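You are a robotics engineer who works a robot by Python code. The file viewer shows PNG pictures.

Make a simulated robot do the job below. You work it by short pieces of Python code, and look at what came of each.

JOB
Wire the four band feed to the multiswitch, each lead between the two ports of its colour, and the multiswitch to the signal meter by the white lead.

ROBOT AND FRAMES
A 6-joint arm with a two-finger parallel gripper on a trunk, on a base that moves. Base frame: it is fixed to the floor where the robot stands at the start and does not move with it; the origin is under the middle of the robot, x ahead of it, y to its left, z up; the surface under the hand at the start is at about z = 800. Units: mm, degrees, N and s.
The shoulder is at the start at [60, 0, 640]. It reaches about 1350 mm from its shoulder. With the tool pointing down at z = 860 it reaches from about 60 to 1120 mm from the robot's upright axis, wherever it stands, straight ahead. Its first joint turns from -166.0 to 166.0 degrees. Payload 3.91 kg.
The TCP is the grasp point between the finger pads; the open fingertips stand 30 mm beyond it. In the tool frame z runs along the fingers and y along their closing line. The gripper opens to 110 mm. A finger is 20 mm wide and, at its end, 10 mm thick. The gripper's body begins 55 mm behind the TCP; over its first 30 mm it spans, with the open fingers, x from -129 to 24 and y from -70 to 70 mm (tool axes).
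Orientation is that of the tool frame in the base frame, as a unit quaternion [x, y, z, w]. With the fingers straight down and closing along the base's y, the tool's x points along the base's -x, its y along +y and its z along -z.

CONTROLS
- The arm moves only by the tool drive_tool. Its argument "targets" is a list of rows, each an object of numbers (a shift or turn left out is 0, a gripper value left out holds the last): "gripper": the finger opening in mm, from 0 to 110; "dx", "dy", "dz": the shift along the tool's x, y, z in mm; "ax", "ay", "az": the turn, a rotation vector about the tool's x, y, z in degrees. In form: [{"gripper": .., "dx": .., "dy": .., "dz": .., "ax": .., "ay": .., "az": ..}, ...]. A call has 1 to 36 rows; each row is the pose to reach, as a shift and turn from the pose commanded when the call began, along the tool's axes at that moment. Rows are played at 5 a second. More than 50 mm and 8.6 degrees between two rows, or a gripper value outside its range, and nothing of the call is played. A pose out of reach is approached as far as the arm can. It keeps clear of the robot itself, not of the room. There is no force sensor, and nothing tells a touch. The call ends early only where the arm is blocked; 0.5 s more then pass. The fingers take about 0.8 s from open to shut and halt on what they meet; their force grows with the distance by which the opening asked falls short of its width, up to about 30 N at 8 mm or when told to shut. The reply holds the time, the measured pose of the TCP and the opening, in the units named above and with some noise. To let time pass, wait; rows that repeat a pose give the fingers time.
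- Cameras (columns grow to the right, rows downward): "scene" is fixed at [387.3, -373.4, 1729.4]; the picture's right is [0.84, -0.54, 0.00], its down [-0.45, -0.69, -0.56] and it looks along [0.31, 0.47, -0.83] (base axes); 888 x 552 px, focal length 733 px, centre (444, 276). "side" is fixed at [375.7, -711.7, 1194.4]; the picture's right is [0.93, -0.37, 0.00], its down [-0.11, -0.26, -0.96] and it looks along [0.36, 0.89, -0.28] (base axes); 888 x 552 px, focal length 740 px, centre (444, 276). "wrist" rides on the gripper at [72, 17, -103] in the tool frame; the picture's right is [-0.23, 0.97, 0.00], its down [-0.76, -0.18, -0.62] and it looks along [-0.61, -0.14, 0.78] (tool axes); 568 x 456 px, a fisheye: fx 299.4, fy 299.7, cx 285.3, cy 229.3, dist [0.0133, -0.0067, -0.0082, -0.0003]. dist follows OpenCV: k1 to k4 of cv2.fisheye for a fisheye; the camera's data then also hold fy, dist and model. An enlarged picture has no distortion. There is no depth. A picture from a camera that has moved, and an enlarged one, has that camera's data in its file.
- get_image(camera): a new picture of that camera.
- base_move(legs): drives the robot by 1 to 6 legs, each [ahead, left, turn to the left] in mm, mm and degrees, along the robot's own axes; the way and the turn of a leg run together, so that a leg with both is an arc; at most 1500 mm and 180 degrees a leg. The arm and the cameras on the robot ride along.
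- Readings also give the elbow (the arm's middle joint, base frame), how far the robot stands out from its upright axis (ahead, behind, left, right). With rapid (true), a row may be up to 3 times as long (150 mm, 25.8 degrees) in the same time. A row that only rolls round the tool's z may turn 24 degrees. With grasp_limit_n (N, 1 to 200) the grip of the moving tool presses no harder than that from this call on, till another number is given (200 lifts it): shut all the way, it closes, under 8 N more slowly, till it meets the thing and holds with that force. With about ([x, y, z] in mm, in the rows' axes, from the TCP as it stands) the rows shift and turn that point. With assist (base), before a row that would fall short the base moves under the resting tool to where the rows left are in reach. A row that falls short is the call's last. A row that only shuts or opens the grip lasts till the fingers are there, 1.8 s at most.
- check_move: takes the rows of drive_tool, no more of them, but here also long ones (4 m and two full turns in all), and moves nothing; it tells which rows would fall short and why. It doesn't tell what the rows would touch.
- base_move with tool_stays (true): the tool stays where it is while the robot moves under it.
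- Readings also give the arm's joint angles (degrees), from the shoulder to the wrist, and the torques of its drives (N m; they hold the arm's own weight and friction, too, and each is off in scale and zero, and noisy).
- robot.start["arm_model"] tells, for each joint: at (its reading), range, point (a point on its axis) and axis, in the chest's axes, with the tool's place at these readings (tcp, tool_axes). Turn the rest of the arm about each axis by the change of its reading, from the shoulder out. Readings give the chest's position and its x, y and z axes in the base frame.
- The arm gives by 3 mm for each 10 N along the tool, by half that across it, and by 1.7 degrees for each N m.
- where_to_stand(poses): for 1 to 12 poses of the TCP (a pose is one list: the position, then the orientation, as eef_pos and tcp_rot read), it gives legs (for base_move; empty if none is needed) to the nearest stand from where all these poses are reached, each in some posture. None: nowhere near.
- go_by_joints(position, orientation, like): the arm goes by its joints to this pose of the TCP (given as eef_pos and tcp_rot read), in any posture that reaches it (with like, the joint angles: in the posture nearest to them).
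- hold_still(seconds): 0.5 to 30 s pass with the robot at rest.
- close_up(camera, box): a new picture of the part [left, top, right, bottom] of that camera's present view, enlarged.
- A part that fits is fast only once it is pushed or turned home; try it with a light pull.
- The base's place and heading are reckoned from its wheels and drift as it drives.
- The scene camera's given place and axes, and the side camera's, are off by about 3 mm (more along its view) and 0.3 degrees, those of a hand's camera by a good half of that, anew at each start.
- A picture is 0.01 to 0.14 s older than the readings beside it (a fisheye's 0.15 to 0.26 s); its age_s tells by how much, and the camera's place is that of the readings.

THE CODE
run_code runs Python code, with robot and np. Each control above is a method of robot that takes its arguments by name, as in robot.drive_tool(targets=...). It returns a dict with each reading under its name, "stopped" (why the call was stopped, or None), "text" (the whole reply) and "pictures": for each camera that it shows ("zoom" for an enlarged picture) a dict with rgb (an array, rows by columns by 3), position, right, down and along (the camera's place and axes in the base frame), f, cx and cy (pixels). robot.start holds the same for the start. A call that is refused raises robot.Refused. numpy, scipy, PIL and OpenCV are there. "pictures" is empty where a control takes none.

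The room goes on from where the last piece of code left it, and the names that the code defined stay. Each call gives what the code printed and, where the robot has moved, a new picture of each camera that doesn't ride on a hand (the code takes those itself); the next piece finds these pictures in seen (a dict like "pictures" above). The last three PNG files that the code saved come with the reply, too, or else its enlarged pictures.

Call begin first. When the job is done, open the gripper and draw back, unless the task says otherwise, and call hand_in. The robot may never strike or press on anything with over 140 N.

Request:
begin()

```text
The code runs in /workdir/runs/start0.
time_s: 0.0
eef_pos: [541.9, 444.9, 1104.7]
tcp_rot: [-0.001, 1.0, -0.001, 0.001]
finger_gap: 109.9
joint angles: [-42.8, 6.2, 0.0, 79.5, -0.1, 94.2, 42.8]
joint torques: [1.9, -29.84, -0.47, -21.58, 0.04, -0.48, 0.21]
elbow: [141.1, 74.2, 1225.3]
robot x, y, heading: [1.8, 2.4, -0.0]
stands out: [673.0, 305.0, 516.0, 305.0]
chest position: [62.8, 1.5, 638.7]
chest axes: [[1.0, 0.0, -0.0029], [0.0, 1.0, -0.0018], [0.0029, 0.0018, 1.0]]
at 0 s; pictures: scene, side
```

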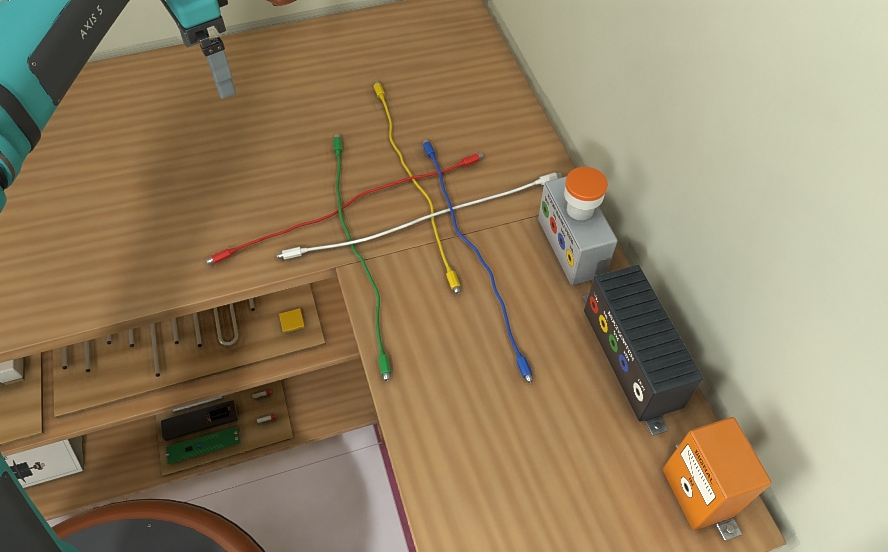

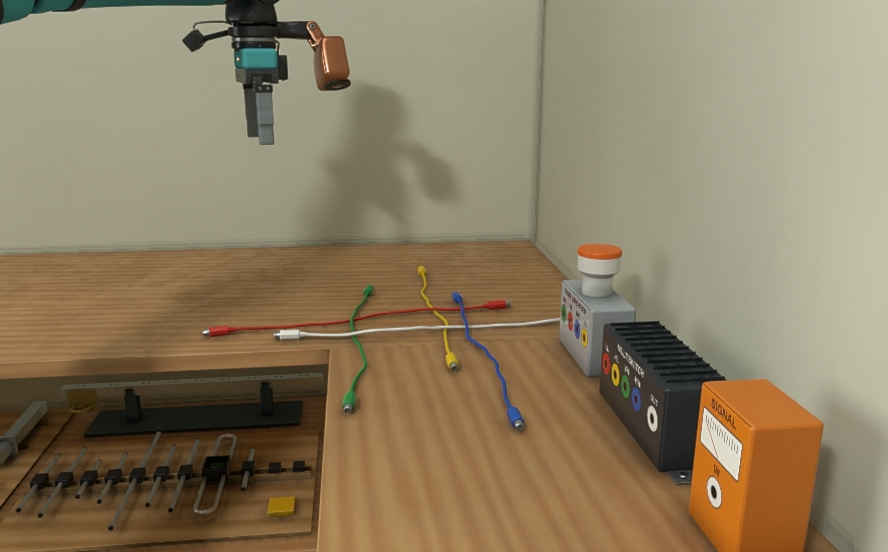

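```python
import json
from PIL import Image
print({k:(v if k not in('pictures',) else list(v.keys())) for k,v in robot.start.items()})
for k,p in robot.start['pictures'].items():
    print(k,{a:b for a,b in p.items() if a!='rgb'})
r=robot.get_image(camera='wrist')
Image.fromarray(r['pictures']['wrist']['rgb']).save('w.png')
print({a:b for a,b in r['pictures']['wrist'].items() if a!='rgb'})
r=robot.close_up(camera='side',box=[540,230,840,552])
Image.fromarray(r['pictures']['zoom']['rgb']).save('z1.png')
print({a:b for a,b in r['pictures']['zoom'].items() if a!='rgb'}, r['pictures']['zoom']['rgb'].shape)
r=robot.close_up(camera='scene',box=[180,60,640,400])
Image.fromarray(r['pictures']['zoom']['rgb']).save('z2.png')
```

```text
{'stopped': None, 'text': 'time_s: 0.0\neef_pos: [541.9, 444.9, 1104.7]\ntcp_rot: [-0.001, 1.0, -0.001, 0.001]\nfinger_gap: 109.9\njoint angles: [-42.8, 6.2, 0.0, 79.5, -0.1, 94.2, 42.8]\njoint torques: [1.9, -29.84, -0.47, -21.58, 0.04, -0.48, 0.21]\nelbow: [141.1, 74.2, 1225.3]\nrobot x, y, heading: [1.8, 2.4, -0.0]\nstands out: [673.0, 305.0, 516.0, 305.0]\nchest position: [62.8, 1.5, 638.7]\nchest axes: [[1.0, 0.0, -0.0029], [0.0, 1.0, -0.0018], [0.0029, 0.0018, 1.0]]', 'time_s': 0.0, 'eef_pos': [541.9, 444.9, 1104.7], 'tcp_rot': [-0.001, 1.0, -0.001, 0.001], 'finger_gap': 109.9, 'joint angles': [-42.8, 6.2, 0.0, 79.5, -0.1, 94.2, 42.8], 'joint torques': [1.9, -29.84, -0.47, -21.58, 0.04, -0.48, 0.21], 'elbow': [141.1, 74.2, 1225.3], 'robot x, y, heading': [1.8, 2.4, -0.0], 'stands out': [673.0, 305.0, 516.0, 305.0], 'chest position': [62.8, 1.5, 638.7], 'chest axes': [[1.0, 0.0, -0.0029], [0.0, 1.0, -0.0018], [0.0029, 0.0018, 1.0]], 'pictures': ['scene', 'wrist', 'side'], 'arm_model': {'at': [-42.83, 6.25, 0.0, 79.46, -0.05, 94.17, 42.83], 'range':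 [[-164.0, 164.0], [-84.0, 118.0], [0.0, 0.0], [2.0, 147.0], [-164.0, 164.0], [-115.0, 115.0], [-172.0, 172.0]], 'point': [[-1.4, -0.9, -149.3], [-1.8, -1.1, 0.7], [11.9, 11.7, 177.5], [77.5, 72.9, 585.3], [202.9, 189.2, 645.1], [474.9, 441.4, 674.2], [475.3, 441.6, 604.2]], 'axis': [[0.0029, 0.0018, -1.0], [-0.6798, 0.7334, -0.0006], [0.0, 0.0, 0.0], [-0.6798, 0.7334, -0.0006], [0.7311, 0.6778, 0.0782], [-0.6798, 0.7334, -0.0015], [0.0051, 0.0027, -1.0]], 'slides': [False, False, False, False, False, False, False], 'tcp': [476.0, 441.9, 469.2], 'tool_axes': [[-1.0, 0.0001, -0.0051], [0.0001, 1.0, 0.0027], [0.0051, 0.0027, -1.0]]}}
scene {'position': array([ 387.3, -373.4, 1729.4]), 'right': array([ 0.8385, -0.5449,  0.    ]), 'down': array([-0.4508, -0.6936, -0.5619]), 'along': array([ 0.3062,  0.4712, -0.8272]), 'f': 733.1, 'cx': 444.0, 'cy': 276.0, 'age_s': 0.051}
wrist {'position': array([ 469.8,  462.5, 1207.5]), 'right': array([ 2.266e-01,  9.740e-01, -5.000e-04]), 'down': array([ 0.7613, -0.1768,  0.6239]), 'along': array([ 0.6075, -0.1417, -0.7815]), 'f': 299.4, 'cx': 285.3, 'cy': 229.3, 'fy': 299.7, 'dist': array([ 0.0133, -0.0067, -0.0082, -0.0003]), 'model': 'fisheye', 'age_s': 0.241}
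side {'position': array([ 375.7, -711.7, 1194.4]), 'right': array([ 0.9271, -0.3748,  0.    ]), 'down': array([-0.1054, -0.2607, -0.9597]), 'along': array([ 0.3597,  0.8897, -0.2812]), 'f': 740.3, 'cx': 444.0, 'cy': 276.0, 'age_s': 0.065}
{'position': array([ 469.8,  462.5, 1207.5]), 'right': array([ 2.266e-01,  9.740e-01, -5.000e-04]), 'down': array([ 0.7613, -0.1768,  0.6239]), 'along': array([ 0.6075, -0.1417, -0.7815]), 'f': 299.4, 'cx': 285.3, 'cy': 229.3, 'fy': 299.7, 'dist': array([ 0.0133, -0.0067, -0.0082, -0.0003]), 'model': 'fisheye', 'age_s': 0.241}
{'position': array([ 375.7, -711.7, 1194.4]), 'right': array([ 0.9271, -0.3748,  0.    ]), 'down': array([-0.1054, -0.2607, -0.9597]), 'along': array([ 0.3597,  0.8897, -0.2812]), 'f': 1269.1, 'cx': 126.9, 'cy': 78.9, 'age_s': 0.065} (552, 888, 3)
at 0 s; pictures: w.png, z1.png, z2.png
```

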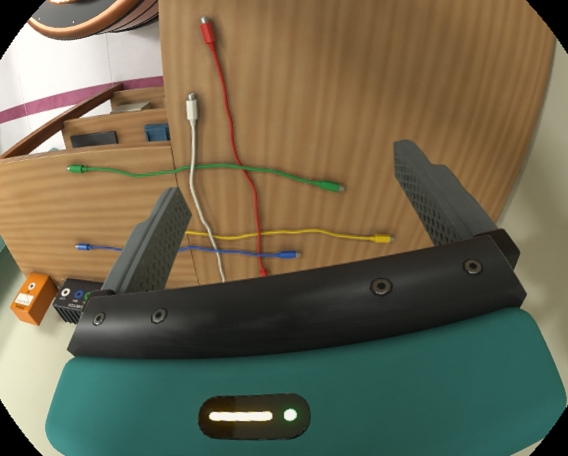

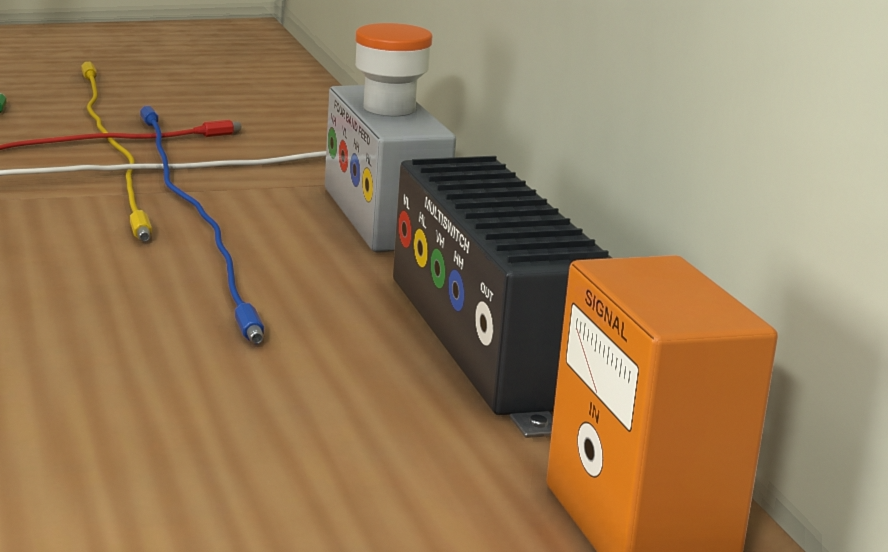

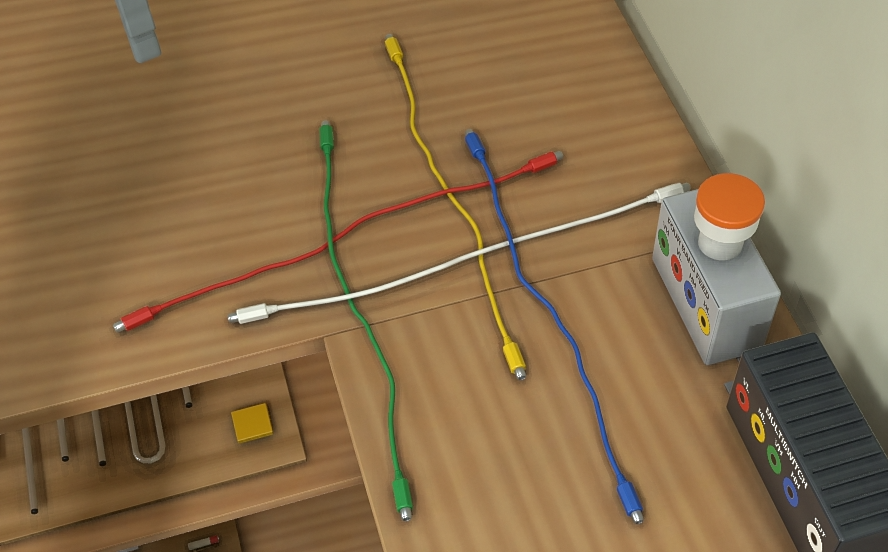

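```python
import cv2
from scipy.spatial.transform import Rotation as Rot
def ray(p,u,v):
    if p.get('model')=='fisheye':
        K=np.array([[p['f'],0,p['cx']],[0,p['fy'],p['cy']],[0,0,1.]])
        xy=cv2.fisheye.undistortPoints(np.array([[[u,v]]],float),K,np.array(p['dist'],float))[0,0]
        x,y=xy
    else:
        x=(u-p['cx'])/p['f']; y=(v-p['cy'])/p['f']
    d=np.array(p['along'])+x*np.array(p['right'])+y*np.array(p['down'])
    return np.array(p['position'],float), d/np.linalg.norm(d)
def proj(p,X):
    X=np.array(X,float)-p['position']
    c=np.array([X@p['right'],X@p['down'],X@p['along']])
    if p.get('model')=='fisheye':
        r=np.hypot(c[0],c[1]); th=np.arctan2(r,c[2]); k=p['dist']
        td=th*(1+k[0]*th**2+k[1]*th**4+k[2]*th**6+k[3]*th**8)
        return np.array([p['cx']+p['f']*td*c[0]/r,p['cy']+p['fy']*td*c[1]/r])
    return np.array([p['cx']+p['f']*c[0]/c[2],p['cy']+p['f']*c[1]/c[2]])
def onz(p,u,v,z):
    o,d=ray(p,u,v); return o+d*(z-o[2])/d[2]
def tri(rays):
    A=np.zeros((3,3));b=np.zeros(3)
    for o,d in rays:
        M=np.eye(3)-np.outer(d,d);A+=M;b+=M@o
    X=np.linalg.solve(A,b)
    return X,[round(float(np.linalg.norm((np.eye(3)-np.outer(d,d))@(X-o))),2) for o,d in rays]
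def zoom(cam,box,name=None):
    r=robot.close_up(camera=cam,box=[float(b) for b in box]); p=r['pictures']['zoom']
    if name: Image.fromarray(p['rgb']).save(name)
    return p
np.set_printoptions(precision=2,suppress=True)
Z={}
Z['a']=zoom('scene',[500,160,680,290],'z1.png')
Z['b']=zoom('scene',[540,280,730,420],'z2.png')
Z['c']=zoom('side',[530,290,730,450],'z3.png')
```

```text
at 0 s; pictures: z1.png, z2.png, z3.png
```

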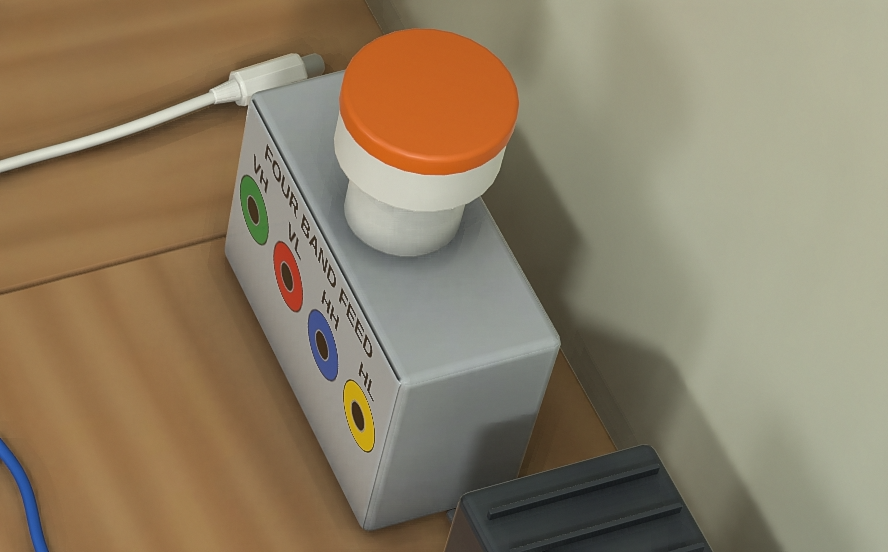

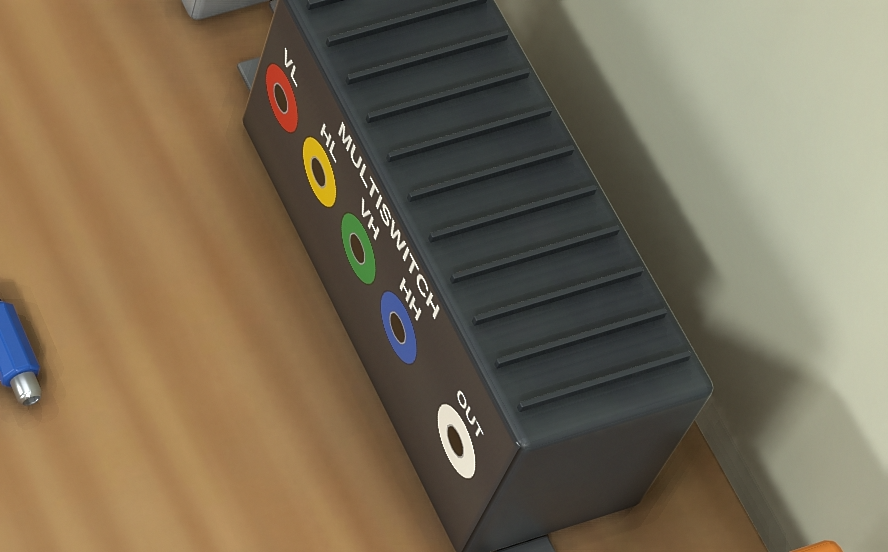

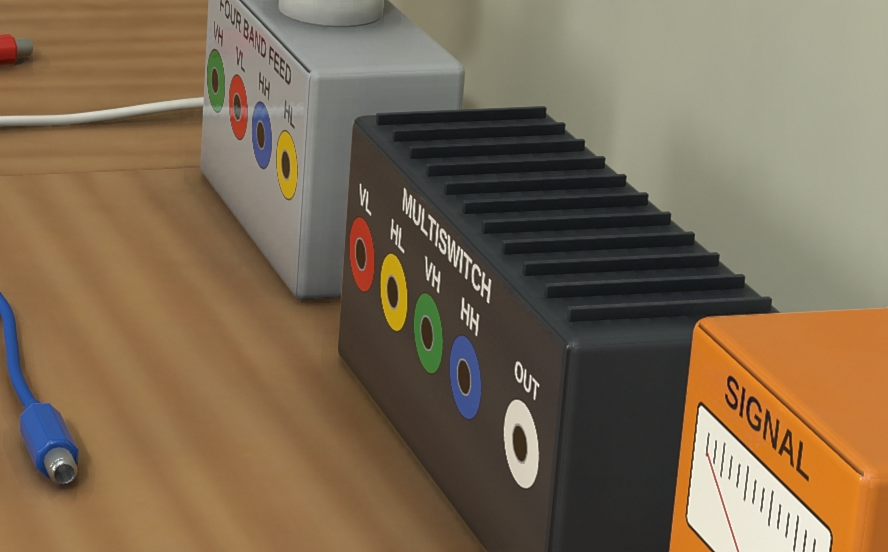

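```python
pts={'Fg':(('a',253,210),('c',215,80)),'Fr':(('a',287.5,276.5),('c',237.5,107)),'Fb':(('a',322,345),('c',260.5,135)),'Fy':(('a',358.5,415.5),('c',286,165)),
'Mr':(('b',281,98),('c',360.5,255)),'My':(('b',319,172),('c',392.5,293)),'Mg':(('b',357.5,248.5),('c',427.5,333)),'Mb':(('b',397.5,328),('c',464.5,377)),'Mw':(('b',455.5,441),('c',520,444))}
P0={}
for k,v in pts.items():
    X,e=tri([ray(Z[a],u,w) for a,u,w in v]);P0[k]=X;print(k,X,e)
Z['d']=zoom('scene',[630,410,830,552],'z1.png')
Z['e']=zoom('side',[640,370,888,552],'z2.png')
Z['f']=zoom('scene',[320,140,500,260],'z3.png')
```

```text
Fg [910.52 149.14 847.14] [2.6, 2.6]
Fr [902.39 118.08 846.76] [2.58, 2.58]
Fb [893.81  87.07 846.69] [2.52, 2.52]
Fy [885.65  56.   846.48] [2.44, 2.44]
Mr [863.15 -26.63 846.01] [2.22, 2.22]
My [854.72 -57.86 846.01] [2.17, 2.17]
Mg [846.19 -89.11 846.27] [1.86, 1.86]
Mb [ 837.6  -120.33  846.28] [1.7, 1.7]
Mw [ 826.19 -162.95  845.91] [1.7, 1.7]
at 0 s; pictures: z1.png, z2.png, z3.png
```

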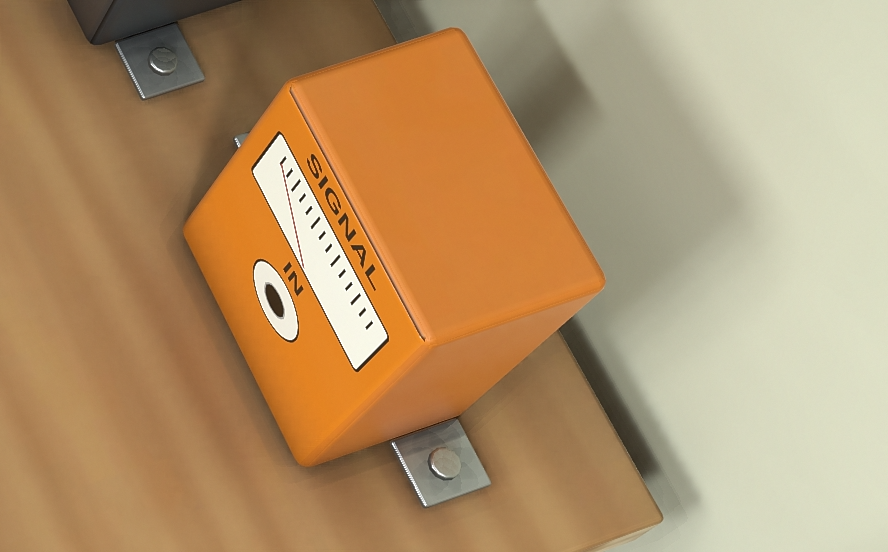

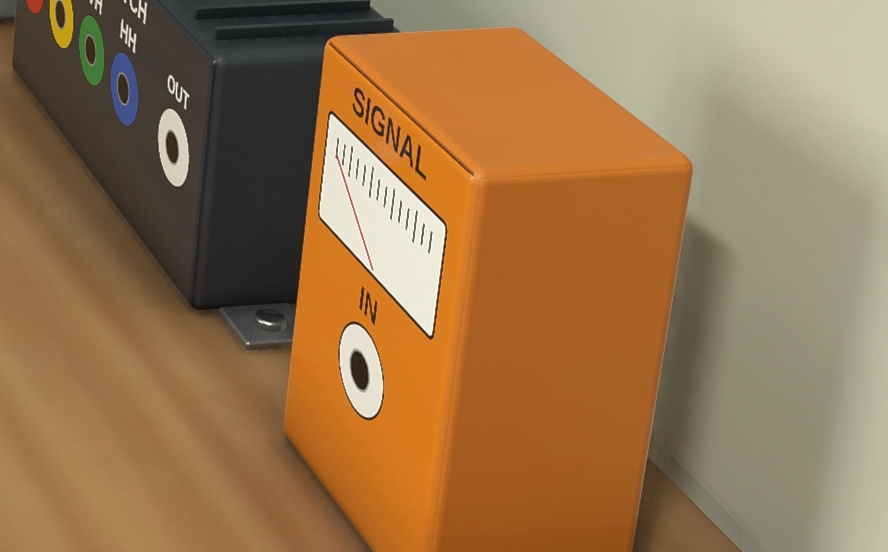

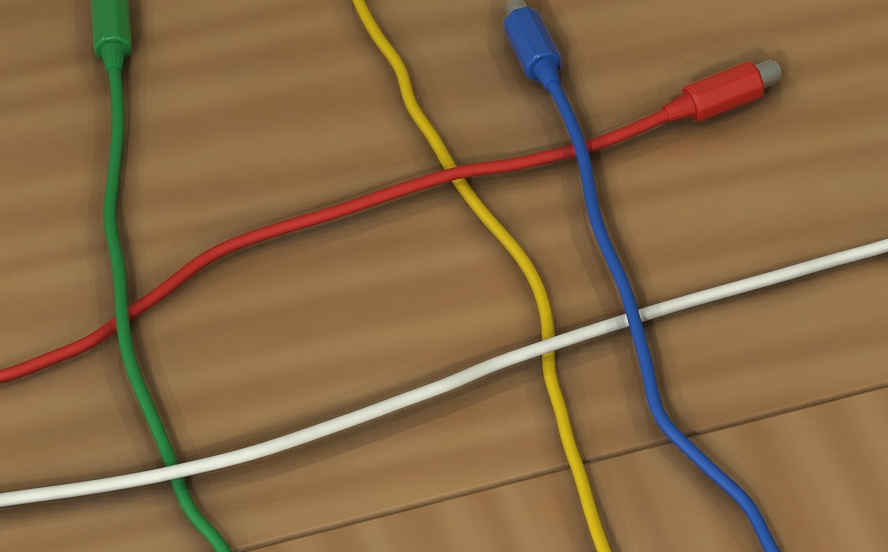

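```python
X,e=tri([ray(Z['d'],275.5,300),ray(Z['e'],360.5,370.5)]);P0['Sw']=X;print(X,e)
Z['g']=zoom('scene',[480,335,580,400],'z1.png')
Z['h']=zoom('side',[470,385,570,450],'z2.png')
Z['i']=zoom('side',[190,295,320,365],'z3.png')
S=robot.start['pictures']
plugs={'b1':((428,148),(457,297)),'b2':((524,367),(515,415)),'g1':((338,144),(369.5,290)),'g2':((384,364),(349,400)),'y1':((379,91),(422,271)),'y2':((453,280),(452,359)),'r1':((471,160),(497,305)),'r2':((221,257),(219,331)),'w2':((291,254),(289,335))}
for k,(a,b) in plugs.items():
    X,e=tri([ray(S['scene'],*a),ray(S['side'],*b)]);print(k,X,e,onz(S['scene'],*a,807))
print(onz(S['scene'],546,179,807))
```

```text
[ 791.65 -291.39  845.63] [1.29, 1.29]
b1 [848.93 392.48 805.74] [2.75, 2.75] [851.11 390.99 807.  ]
b2 [736.37 -38.55 808.5 ] [1.82, 1.82] [738.74 -38.52 807.  ]
g1 [722.23 485.05 806.27] [3.41, 3.41] [725.41 484.01 807.  ]
g2 [574.06  73.14 806.51] [2.5, 2.5] [576.45  72.56 807.  ]
y1 [848.81 561.5  807.19] [3.42, 3.42] [852.42 561.3  807.  ]
y2 [733.21 137.94 808.78] [2.3, 2.3] [736.18 138.45 807.  ]
r1 [894.66 329.14 805.56] [3.59, 3.59] [897.56 327.35 807.  ]
r2 [455.68 370.13 806.97] [2.93, 2.93] [458.61 369.99 807.  ]
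w2 [549.31 317.02 806.08] [2.9, 2.9] [552.05 316.1  807.  ]
[978.48 223.47 807.  ]
at 0 s; pictures: z1.png, z2.png, z3.png
```

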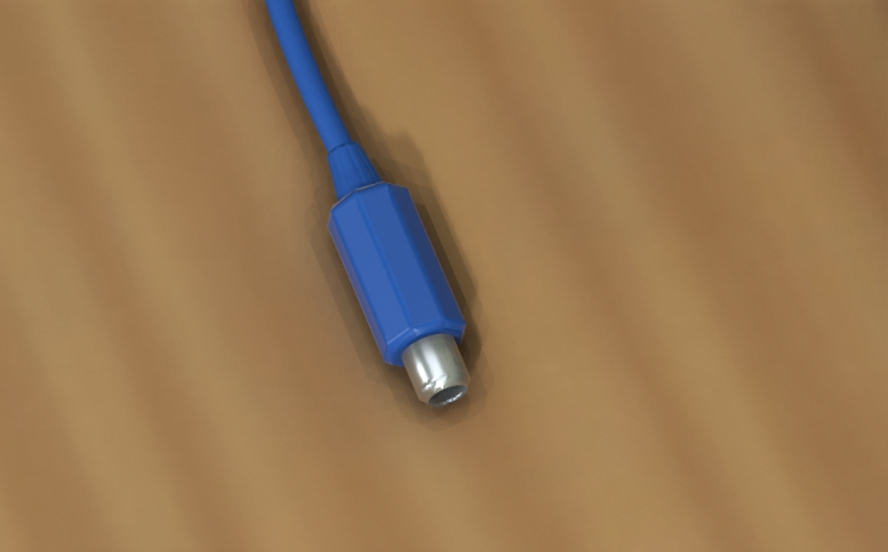

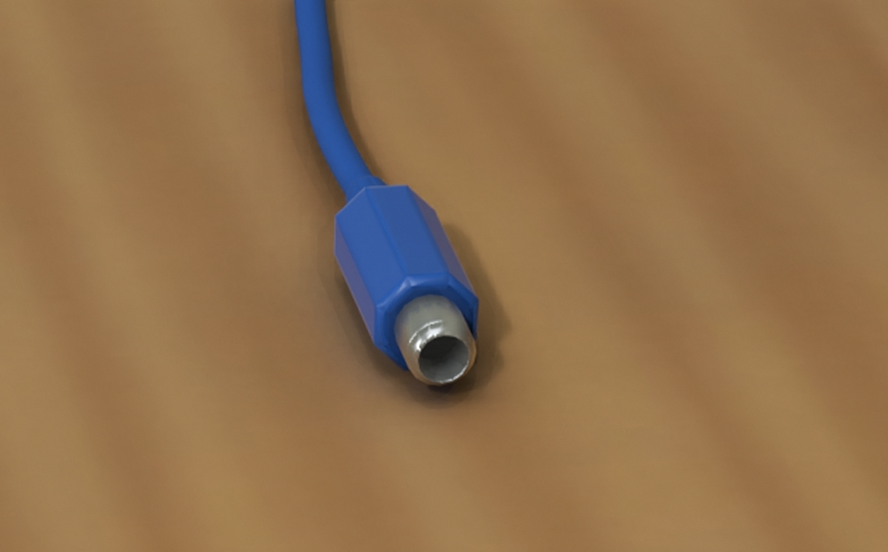

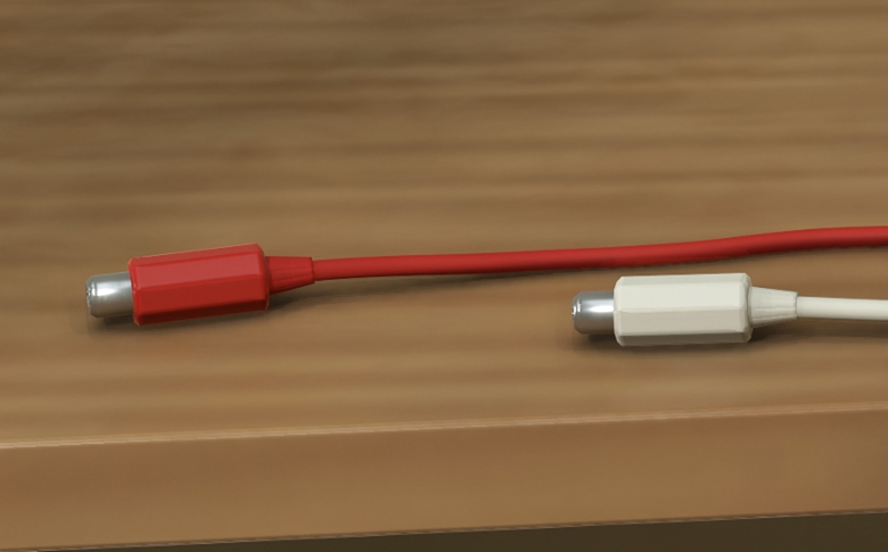

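```python
Z['j']=zoom('side',[150,0,400,160],'z1.png')
rs=[robot.get_image(camera='wrist') for i in range(6)]
print(rs[0]['text'])
for r in rs: print(r.get('eef_pos'),r.get('tcp_rot'),r['pictures']['wrist']['position'],r['pictures']['wrist']['along']*100)
A=np.array([P0[k] for k in P0]); c=A.mean(0); vv=np.linalg.svd(A[:,:2]-c[:2])[2][0]; 
if vv[1]<0: vv=-vv
V=np.array([vv[0],vv[1],0]);U=np.array([vv[1],-vv[0],0]);print(U,np.degrees(np.arctan2(U[1],U[0])))
u0=c@U
def uv(X): return np.array([X@U-u0,X@V,X[2]])
def xy(u,v,z): return (u+u0)*U+v*V+np.array([0,0,z])
for k in P0: print(k,uv(P0[k]))
for n,(a,b) in {'wall':(490,10),'wall2':(572,160),'wall3':(786,545),'inner':(336,267),'edge':(414,550),'edge2':(0,358)}.items(): print(n,uv(onz(S['scene'],a,b,800)))
# horn top, meter top, box tops
print('horn',uv(tri([ray(S['scene'],586,183),ray(S['side'],599.5,249)])[0]))
print('meter',uv(tri([ray(Z['d'],428,343),ray(Z['e'],480,177)])[0]),uv(tri([ray(Z['d'],604,285),ray(Z['e'],691,163)])[0]),uv(tri([ray(Z['d'],291,83),ray(Z['e'],329,40)])[0]))
print('feed',uv(tri([ray(Z['a'],402,384),ray(Z['c'],311,72)])[0]),uv(tri([ray(Z['a'],559,342),ray(Z['c'],463,68)])[0]),uv(tri([ray(Z['a'],367,529),ray(Z['c'],299,299)])[0]))
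print('ms',uv(tri([ray(Z['b'],521,445),ray(Z['c'],571,345)])[0]))
```

```text
taken
None None [ 469.8  462.5 1207.5] [ 60.75 -14.17 -78.15]
None None [ 469.8  462.5 1207.5] [ 60.75 -14.17 -78.15]
None None [ 469.8  462.5 1207.5] [ 60.75 -14.17 -78.15]
None None [ 469.8  462.5 1207.5] [ 60.75 -14.17 -78.15]
None None [ 469.8  462.5 1207.5] [ 60.75 -14.17 -78.15]
None None [ 469.8  462.5 1207.5] [ 60.75 -14.17 -78.15]
[ 0.97 -0.26  0.  ] -15.131628624838758
Fg [ -0.13 381.65 847.14]
Fr [  0.12 349.55 846.76]
Fb [ -0.05 317.37 846.69]
Fy [  0.17 285.25 846.48]
Mr [  0.02 199.61 846.01]
My [  0.04 167.26 846.01]
Mg [ -0.04 134.87 846.27]
Mb [ -0.18 102.48 846.28]
Mw [ -0.07  58.37 845.91]
Sw [  0.12 -74.64 845.63]
wall [115.04 935.22 800.  ]
wall2 [108.24 503.18 800.  ]
wall3 [ 101.84 -167.03  800.  ]
inner [-328.58  408.78  800.  ]
edge [-334.16  -32.54  800.  ]
edge2 [-820.13  401.37  800.  ]
horn [ 28.82 331.27 953.22]
meter [   1.87 -115.82  926.54] [  57.69 -116.63  927.34] [  1.8  -34.62 927.05]
feed [  0.96 265.76 890.2 ] [ 58.94 266.33 889.18] [  2.55 267.22 799.5 ]
ms [  1.8   35.59 887.99]
at 0 s; pictures: z1.png
```

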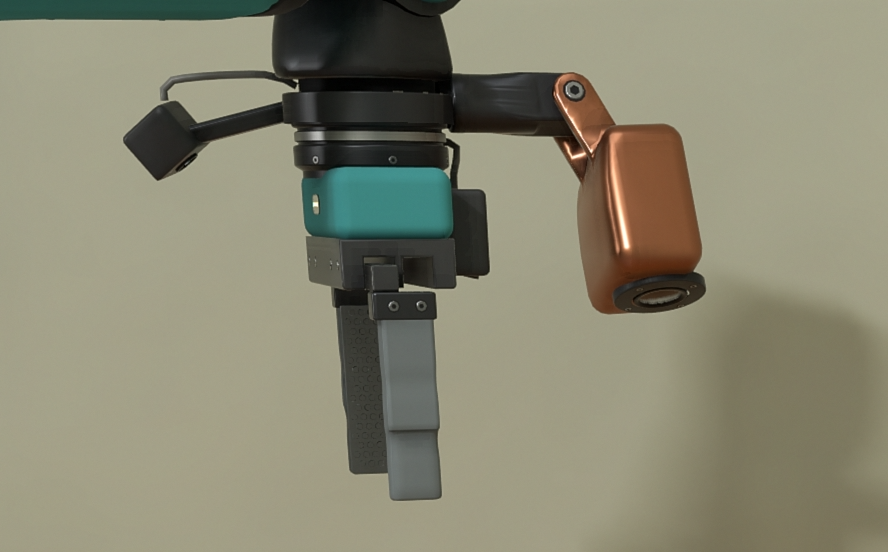

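```python
from scipy.spatial.transform import Slerp
PSI=np.degrees(np.arctan2(U[1],U[0]))
def Rt(psi,th):
    h=np.array([np.cos(np.radians(psi)),np.sin(np.radians(psi)),0]);k=np.array([0,0,1.]);s,c=np.sin(np.radians(th)),np.cos(np.radians(th))
    z=s*h-c*k;x=-(c*h+s*k);return Rot.from_matrix(np.c_[x,np.cross(z,x),z])
class St: pass
st=St(); st.p=np.array(robot.start['eef_pos']); st.R=Rot.from_quat(robot.start['tcp_rot']); st.last=robot.start
def meas(r=None):
    r=r or st.last
    return np.array(r['eef_pos']),Rot.from_quat(r['tcp_rot'])
def mkrows(path,grip=None):
    rows=[]
    for p,R in path:
        d=st.R.inv().apply(p-st.p);a=(st.R.inv()*R).as_rotvec(degrees=True)
        row=dict(dx=float(d[0]),dy=float(d[1]),dz=float(d[2]),ax=float(a[0]),ay=float(a[1]),az=float(a[2]))
        if grip is not None: row['gripper']=float(grip)
        rows.append(row)
    return rows
def play(path,grip=None,**kw):
    for i in range(0,len(path),36):
        seg=path[i:i+36]
        r=robot.drive_tool(targets=mkrows(seg,grip),**kw); st.last=r
        if r['stopped']:
            print('STOPPED',r['stopped'],r['text']); st.p,st.R=meas(r); raise RuntimeError('stopped')
        st.p,st.R=np.array(seg[-1][0],float),seg[-1][1]
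    return r
def lin(p0,R0,p1,R1,step=30,ang=6):
    n=int(max(1,np.ceil(np.linalg.norm(p1-p0)/step),np.ceil(np.degrees((R0.inv()*R1).magnitude())/ang)))
    sl=Slerp([0,1],Rot.concatenate([R0,R1]))
    return [(p0+(p1-p0)*i/n,sl(i/n)) for i in range(1,n+1)]
def go(p,R=None,grip=None,step=30,ang=6,**kw):
    R=R if R is not None else st.R
    return play(lin(st.p,st.R,np.array(p,float),R,step,ang),grip,**kw)
def rep():
    p,R=meas(); r=st.last
    print('t',r['time_s'],'uv',uv(p),'err',p-st.p,'rot err',(R*st.R.inv()).as_rotvec(degrees=True),'gap',r['finger_gap'],'q',r['joint angles'])
def wimg(name=None,scale=1.5):
    p=robot.get_image(camera='wrist')['pictures']['wrist']
    if name: Image.fromarray(cv2.resize(p['rgb'],None,fx=scale,fy=scale,interpolation=cv2.INTER_CUBIC)).save(name)
    return p
tp=xy(-170,200,960);tR=Rt(PSI,35)
print(robot.check_move(targets=mkrows([(tp,tR)]))['text'])
r=go(tp,tR,grip=30);rep();print(r['text'],list(r['pictures']))
for i in range(5):
    st.last=robot.hold_still(seconds=0.5);rep()
w=wimg('w.png')
```

```text
every row is in reach
t 4.8 uv [-170.94  198.78  959.3 ] err [-1.22 -0.93 -0.7 ] rot err [ 0.13  0.12 -0.13] gap 29.8 q [-5.3, -5.9, 0.0, 111.8, -17.2, 42.2, 30.2]
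time_s: 4.8
eef_pos: [697.9, 17.2, 959.3]
tcp_rot: [0.127, 0.946, -0.039, 0.297]
finger_gap: 29.8
joint angles: [-5.3, -5.9, 0.0, 111.8, -17.2, 42.2, 30.2]
joint torques: [1.38, -18.66, 0.05, -22.6, -0.15, -0.92, 0.05]
elbow: [45.3, -1.4, 1235.1]
joints allow a turn about the tool's z of: [140.0, -200.0]
robot x, y, heading: [1.8, 2.4, -0.0]
stands out: [779.0, 305.0, 305.0, 305.0]
chest position: [61.2, 0.1, 639.7]
chest axes: [[1.0, 0.0, -0.0025], [0.0, 1.0, -0.0001], [0.0025, 0.0001, 1.0]] []
t 5.3 uv [-170.96  198.88  959.4 ] err [-1.22 -0.83 -0.6 ] rot err [ 0.13  0.12 -0.13] gap 29.8 q [-5.3, -5.9, 0.0, 111.8, -17.2, 42.2, 30.2]
t 5.8 uv [-170.96  198.88  959.3 ] err [-1.22 -0.83 -0.7 ] rot err [ 0.13  0.12 -0.13] gap 29.8 q [-5.3, -5.9, 0.0, 111.8, -17.2, 42.2, 30.2]
t 6.3 uv [-170.96  198.88  959.3 ] err [-1.22 -0.83 -0.7 ] rot err [ 0.13  0.12 -0.13] gap 29.8 q [-5.3, -5.9, 0.0, 111.8, -17.2, 42.2, 30.2]
t 6.8 uv [-170.96  198.88  959.3 ] err [-1.22 -0.83 -0.7 ] rot err [ 0.13  0.12 -0.13] gap 29.8 q [-5.3, -5.9, 0.0, 111.8, -17.2, 42.2, 30.2]
t 7.3 uv [-170.96  198.88  959.3 ] err [-1.22 -0.83 -0.7 ] rot err [ 0.13  0.12 -0.13] gap 29.8 q [-5.3, -5.9, 0.0, 111.8, -17.2, 42.2, 30.2]
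at 7 s; pictures: scene, side, w.png
```

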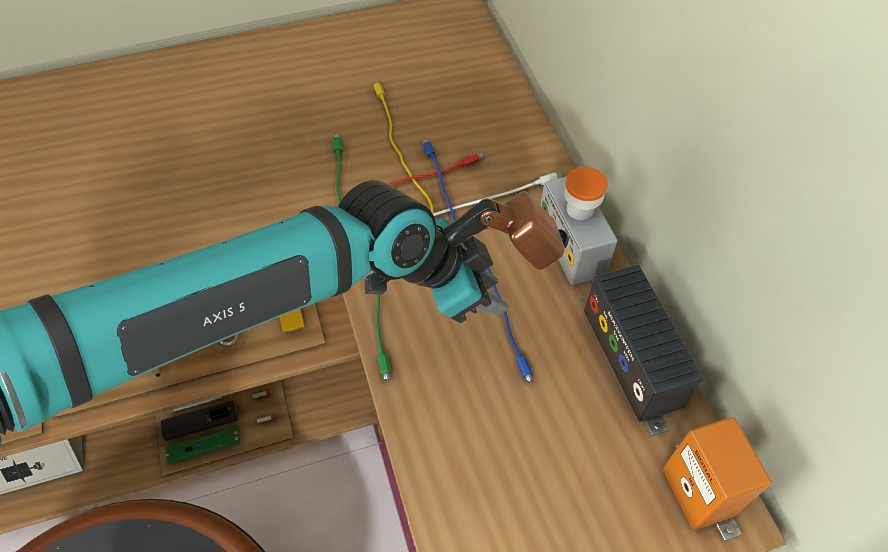

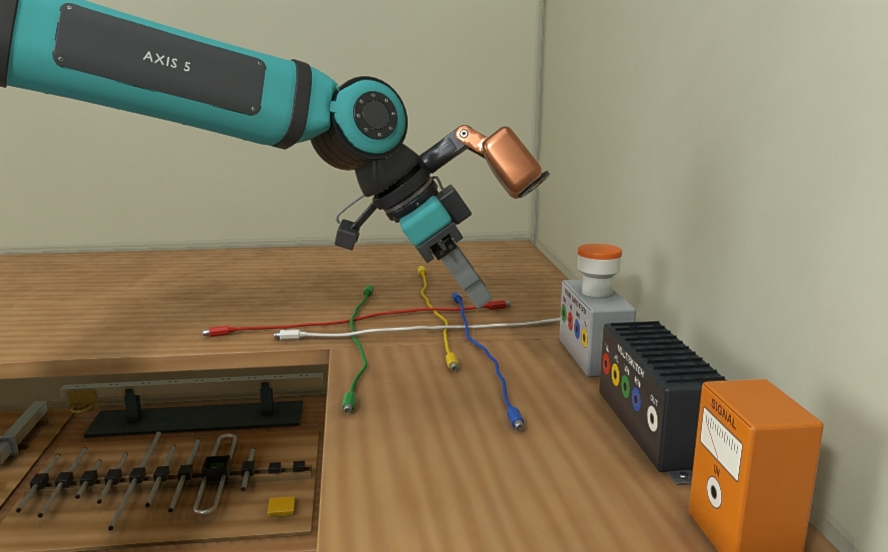

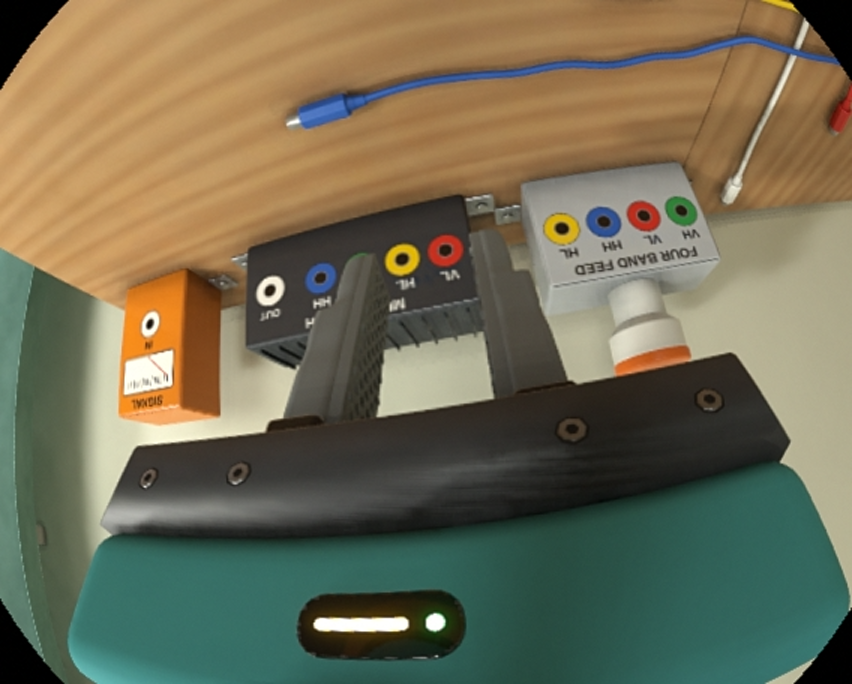

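```python
Z['k']=zoom('side',[320,110,570,320],'z1.png')
Z['l']=zoom('scene',[420,180,600,330],'z2.png')
def T2B(x,p=None,R=None): return (st.p if p is None else p)+(st.R if R is None else R).apply(x)
def B2T(X): return st.R.inv().apply(np.array(X)-st.p)
def draw(p,pts,name,col=(255,0,255),scale=1):
    im=p['rgb'].copy()
    if scale!=1: im=cv2.resize(im,None,fx=scale,fy=scale,interpolation=cv2.INTER_CUBIC)
    for X in pts:
        q=(proj(p,X)+0.5)*scale-0.5
        if np.all(np.abs(q)<5000): cv2.drawMarker(im,(int(round(q[0])),int(round(q[1]))),col,cv2.MARKER_CROSS,7,1)
    Image.fromarray(im).save(name)
pts=[T2B([x,y,30]) for x in(-10,10) for y in(-25,-15,15,25)]+[T2B([-129,0,-55]),T2B([-80,0,-55]),T2B([72,17,-103])]
draw(Z['k'],pts,'z1.png');draw(Z['l'],pts,'z2.png')
draw(w,pts+list(P0.values()),'w.png',scale=2)
```

```text
at 7 s; pictures: z1.png, z2.png, w.png
```

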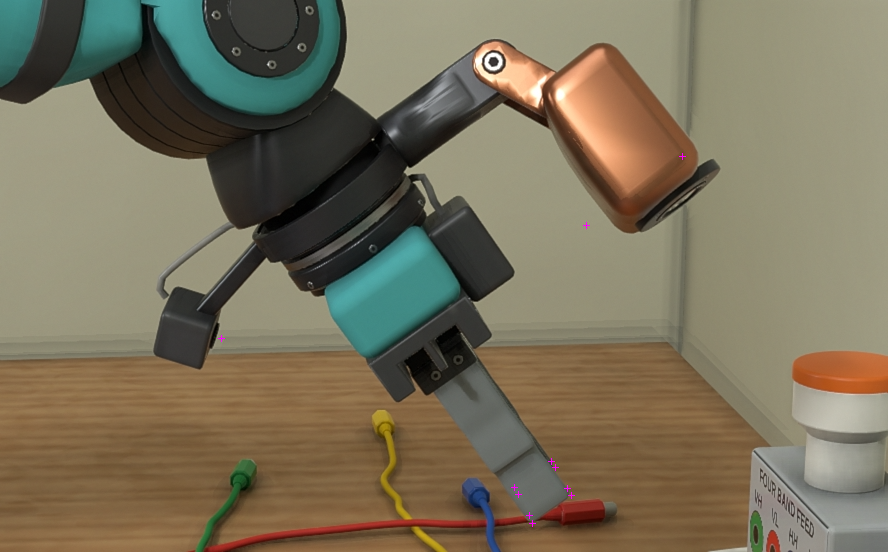

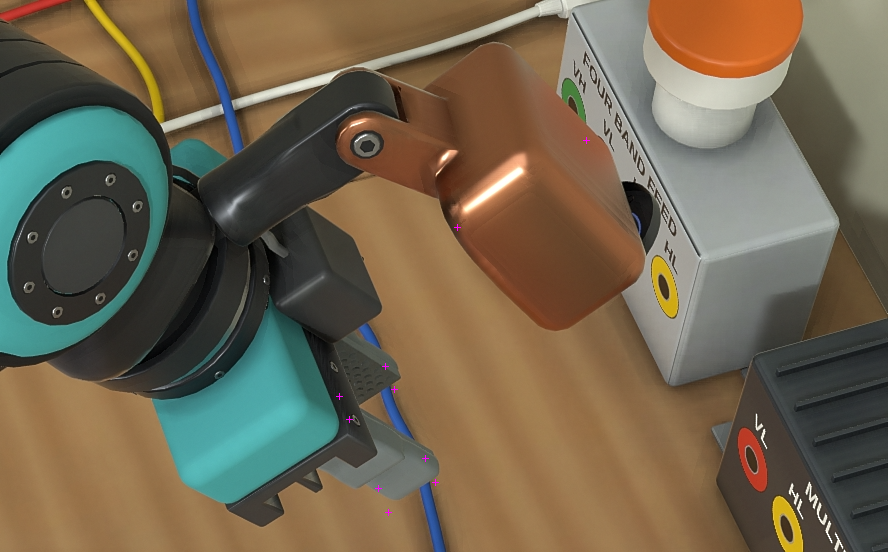

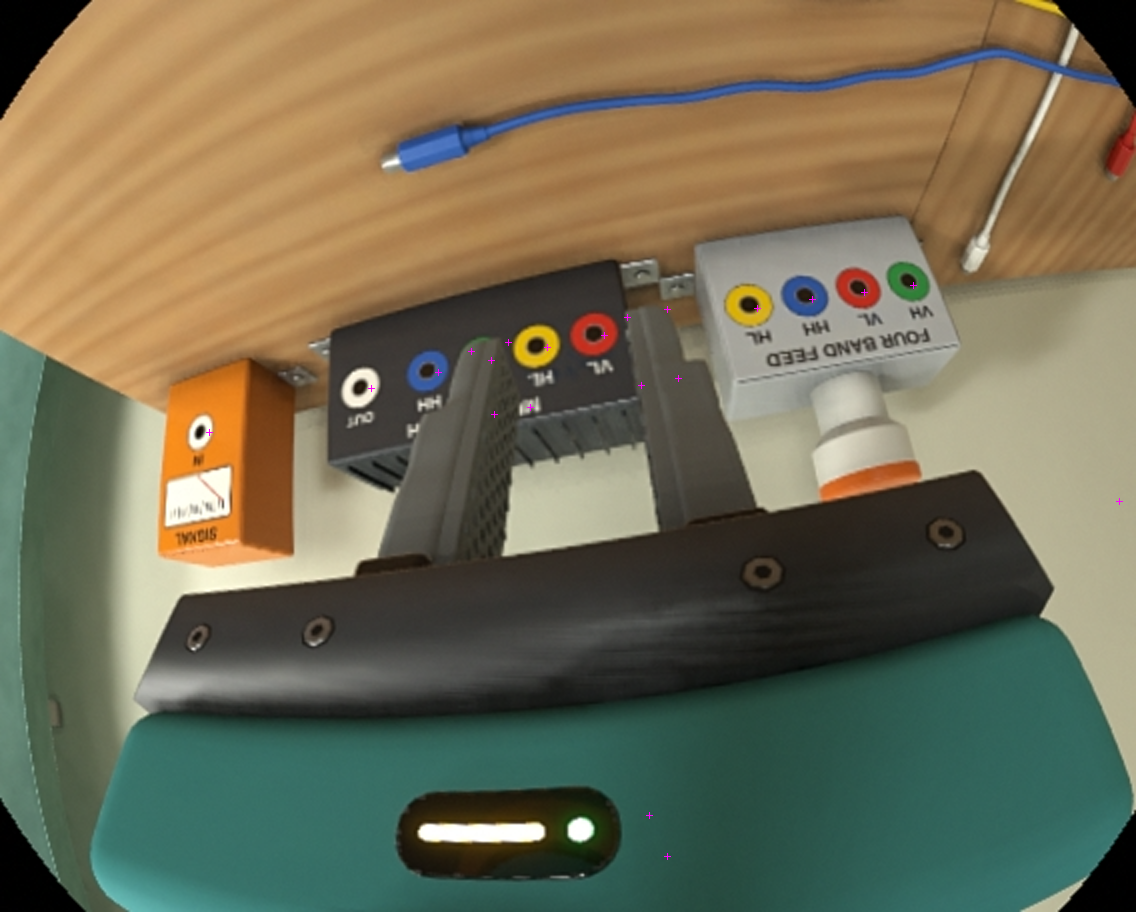

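```python
K3=np.array([0,0,1.])
def projN(p,X):
    X=np.asarray(X,float)-p['position']
    x,y,z=X@p['right'],X@p['down'],X@p['along']
    if p.get('model')=='fisheye':
        r=np.hypot(x,y)+1e-12; th=np.arctan2(r,z); k=p['dist']
        td=th*(1+k[0]*th**2+k[1]*th**4+k[2]*th**6+k[3]*th**8)
        return np.stack([p['cx']+p['f']*td*x/r,p['cy']+p['fy']*td*y/r],-1)
    return np.stack([p['cx']+p['f']*x/z,p['cy']+p['f']*y/z],-1)
def rect(p,C,e1,e2,h1,h2,res):
    a=np.arange(-h1,h1+1e-6,res);b=np.arange(-h2,h2+1e-6,res)
    X=C+a[None,:,None]*e1+b[:,None,None]*e2
    q=projN(p,X).astype(np.float32)
    return cv2.remap(p['rgb'],q[...,0],q[...,1],cv2.INTER_CUBIC)
zw=zoom('wrist',[240,120,420,230],'z1.png');print({a:b for a,b in zw.items() if a!='rgb'},zw['rgb'].shape)
print({a:b for a,b in w.items() if a!='rgb'})
ims=[rect(zw,P0[k],-V,-K3,20,20,0.15) for k in('Fy','Mr','My')]
ims2=[rect(Z['c'],P0[k],-V,-K3,20,20,0.15) for k in('Fy','Mr','My')]
Image.fromarray(np.vstack([np.hstack(ims),np.hstack(ims2)])).save('z2.png')
```

```text
{'position': array([ 588.5,   64.8, 1003.1]), 'right': array([0.44, 0.89, 0.13]), 'down': array([ 0.21, -0.24,  0.95]), 'along': array([ 0.87, -0.39, -0.3 ]), 'f': 853.8, 'cx': 136.0, 'cy': 457.7, 'age_s': 0.243} (568, 568, 3)
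{'position': array([ 588.5,   64.8, 1003.1]), 'right': array([0.44, 0.89, 0.13]), 'down': array([ 0.21, -0.24,  0.95]), 'along': array([ 0.87, -0.39, -0.3 ]), 'f': 299.4, 'cx': 285.3, 'cy': 229.3, 'fy': 299.7, 'dist': array([ 0.01, -0.01, -0.01, -0.  ]), 'model': 'fisheye', 'age_s': 0.243}
at 7 s; pictures: z1.png, z2.png
```

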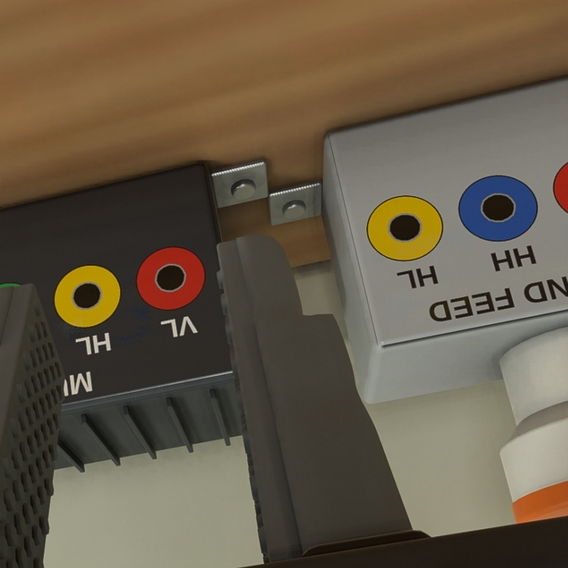

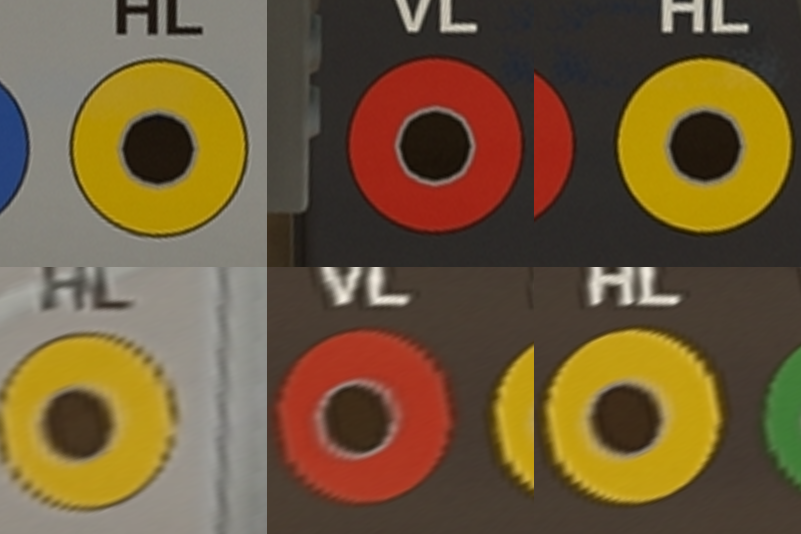

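```python
SZ={'scene':(888,552),'side':(888,552),'wrist':(568,456)}
def basecam(cam):
    return wimg() if cam=='wrist' else S[cam]
def zoomat(cam,X,zf=6,b=None,name=None):
    b=b or basecam(cam); q=projN(b,X); W,H=SZ[cam]
    hw=W/zf/2; hh=hw if cam=='wrist' else H/zf/2
    if not(0<q[0]<W and 0<q[1]<H): return None
    cx=np.clip(q[0],hw,W-hw);cy=np.clip(q[1],hh,H-hh)
    return zoom(cam,[cx-hw,cy-hh,cx+hw,cy+hh],name)
def findport(p,C,half=18,res=0.15):
    im=rect(p,C,-V,-K3,half,half,res); g=im.max(2).astype(np.float32)
    n=int(9/res); yy,xx=np.mgrid[-n:n+1,-n:n+1]*res; rr=np.hypot(xx,yy)
    t=(rr>5.3).astype(np.float32)
    m=cv2.matchTemplate(g,t,cv2.TM_CCOEFF_NORMED); j,i=np.unravel_index(m.argmax(),m.shape); sc=m.max()
    c=np.array([i+n,j+n],float)
    for it in range(3):
        an=np.linspace(0,2*np.pi,48,endpoint=False); r=np.arange(3,7.5,0.05)/res
        px=(c[0]+np.cos(an)[:,None]*r).astype(np.float32);py=(c[1]+np.sin(an)[:,None]*r).astype(np.float32)
        pr=cv2.remap(g,px,py,cv2.INTER_LINEAR); lo=np.median(pr[:,:10]);hi=np.median(pr[:,-15:])
        idx=(pr>lo+0.4*(hi-lo)).argmax(1); rad=r[idx]
        Am=np.c_[np.cos(an),np.sin(an),np.ones(48)]; s=np.linalg.lstsq(Am,rad,rcond=None)[0]; e=(rad-Am@s)*res
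        c=c+s[:2]
    X=C-V*(c[0]*res-half)-K3*(c[1]*res-half)
    return projN(p,X),X,float(sc),float(s[2]*res),float(e.std())
OBS=[];VIEWS=[]
def addfixed(cam):
    for k in P0:
        p=zoomat(cam,P0[k]); q,X,sc,rad,e=findport(p,P0[k],half=22)
        ok=sc>0.8 and e<0.35
        print(cam,k,uv(X)-uv(P0[k]),round(sc,2),round(rad,2),round(e,2),ok)
        if ok: OBS.append((cam,k,(q[0]-p['cx'])/p['f'],(q[1]-p['cy'])/p['f'],-1))
def addwrist():
    b=wimg(); VIEWS.append(dict(cmd=(st.p.copy(),st.R),meas=meas(),cam={a:c for a,c in b.items() if a!='rgb'})); n=0
    for k in P0:
        q=projN(b,P0[k])
        if np.hypot(q[0]-285,q[1]-229)>235: continue
        p=zoomat('wrist',P0[k],5,b)
        if p is None: continue
        q,X,sc,rad,e=findport(p,P0[k]); ok=sc>0.85 and e<0.2 and 4.7<rad<5.6
        if ok:
            o,d=ray(p,*q); OBS.append(('wrist',k,d@b['right']/(d@b['along']),d@b['down']/(d@b['along']),len(VIEWS)-1)); n+=1
    print('view',len(VIEWS)-1,n,'ports; axes same',np.allclose(p['along'],b['along'],atol=1e-3))
addwrist()
for (u,v,z,dp,th) in [(-130,320,920,0,40),(-70,330,900,0,40),(-70,200,890,0,40),(-70,90,890,0,40),(-70,-50,890,0,40),(-130,0,900,25,40),(-130,250,900,-25,40),(-150,150,900,0,50),(-150,150,950,10,20)]:
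    go(xy(u,v,z),Rt(PSI+dp,th),grip=60); st.last=robot.hold_still(seconds=0.5); rep(); addwrist()
go(xy(-300,500,1050),Rt(PSI,20))
addfixed('scene');addfixed('side')
```

```text
view 0 9 ports; axes same True
t 10.3 uv [-132.77  318.91  919.  ] err [-2.96 -0.33 -1.  ] rot err [0.17 0.33 0.  ] gap 59.7 q [-15.2, 2.3, 0.0, 108.6, -31.9, 37.8, 50.5]
view 1 5 ports; axes same True
t 11.9 uv [-71.05 329.7  898.9 ] err [-1.09 -0.02 -1.1 ] rot err [0.17 0.33 0.  ] gap 59.7 q [-13.3, 8.1, 0.0, 103.7, -31.3, 36.0, 48.9]
view 2 6 ports; axes same True
t 14.0 uv [-71.95 199.34 889.6 ] err [-2.06 -0.13 -0.4 ] rot err [-0.01  0.35 -0.18] gap 59.7 q [-2.4, 3.7, 0.0, 110.1, -23.0, 29.6, 34.0]
view 3 7 ports; axes same True
t 16.2 uv [-71.78  87.61 888.7 ] err [-2.34 -1.84 -1.3 ] rot err [ 0.1   0.34 -0.14] gap 59.7 q [8.0, 1.6, 0.0, 112.6, -10.3, 26.5, 14.9]
view 4 5 ports; axes same True
t 18.4 uv [-73.8  -51.64 887.9 ] err [-4.1 -0.6 -2.1] rot err [ 0.21  0.32 -0.1 ] gap 59.7 q [21.8, 1.4, 0.0, 112.8, 9.7, 26.4, -13.7]
view 5 3 ports; axes same True
t 20.3 uv [-131.53   -0.96  898.3 ] err [-1.73 -0.52 -1.7 ] rot err [-0.08 -0.04 -0.25] gap 59.7 q [22.9, -3.3, 0.0, 116.8, 35.4, 36.4, -55.7]
view 6 7 ports; axes same True
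t 23.9 uv [-132.54  249.46  899.9 ] err [-2.59  0.14 -0.1 ] rot err [-0.09  0.31 -0.04] gap 59.7 q [-13.4, 3.3, 0.0, 109.5, -42.6, 49.6, 76.8]
view 7 6 ports; axes same True
t 25.9 uv [-150.37  146.85  898.5 ] err [-1.18 -2.94 -1.5 ] rot err [ 0.16  0.11 -0.14] gap 59.7 q [-0.4, -6.5, 0.0, 122.8, -39.3, 18.7, 48.1]
view 8 7 ports; axes same True
t 28.1 uv [-150.92  147.74  950.3 ] err [-1.48 -1.94  0.3 ] rot err [ 0.02  0.17 -0.22] gap 59.7 q [3.0, -1.6, 0.0, 105.8, -0.8, 55.8, 2.5]
view 9 7 ports; axes same True
scene Fg [-0.  -4.7  6.4] 0.91 5.0 0.13 True
scene Fr [ 0.   -4.    5.84] 0.95 5.05 0.12 True
scene Fb [ 0.   -4.03  5.99] 0.93 5.03 0.11 True
scene Fy [ 0.   -3.42  5.21] 0.97 5.18 0.07 True
scene Mr [ 0.   -2.79  5.08] 0.95 5.1 0.09 True
scene My [ 0.   -2.37  4.66] 0.96 5.18 0.07 True
scene Mg [ 0.   -2.04  4.19] 0.91 5.04 0.1 True
scene Mb [ 0.   -1.82  4.25] 0.93 5.09 0.07 True
scene Mw [ 0.   -1.6   3.81] 0.96 5.24 0.07 True
scene Sw [ 0.   -0.78  2.12] 0.96 5.24 0.06 True
side Fg [ 0.    9.13 -3.93] 0.94 5.05 0.11 True
side Fr [ 0.    9.22 -3.78] 0.94 5.13 0.19 True
side Fb [ 0.    7.99 -3.48] 0.94 5.11 0.09 True
side Fy [ 0.    8.14 -3.53] 0.97 5.3 0.05 True
side Mr [ 0.    6.33 -2.75] 0.97 5.18 0.07 True
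side My [ 0.    6.04 -2.76] 0.97 5.29 0.06 True
side Mg [ 0.    5.5  -2.87] 0.95 5.13 0.06 True
side Mb [ 0.    4.82 -2.63] 0.97 5.16 0.06 True
side Mw [ 0.    4.3  -2.33] 0.96 5.33 0.07 True
side Sw [ 0.    3.1  -2.12] 0.96 5.3 0.06 True
at 31 s; pictures: scene, side, 161_zoom.png, 162_zoom.png, 163_zoom.png
```

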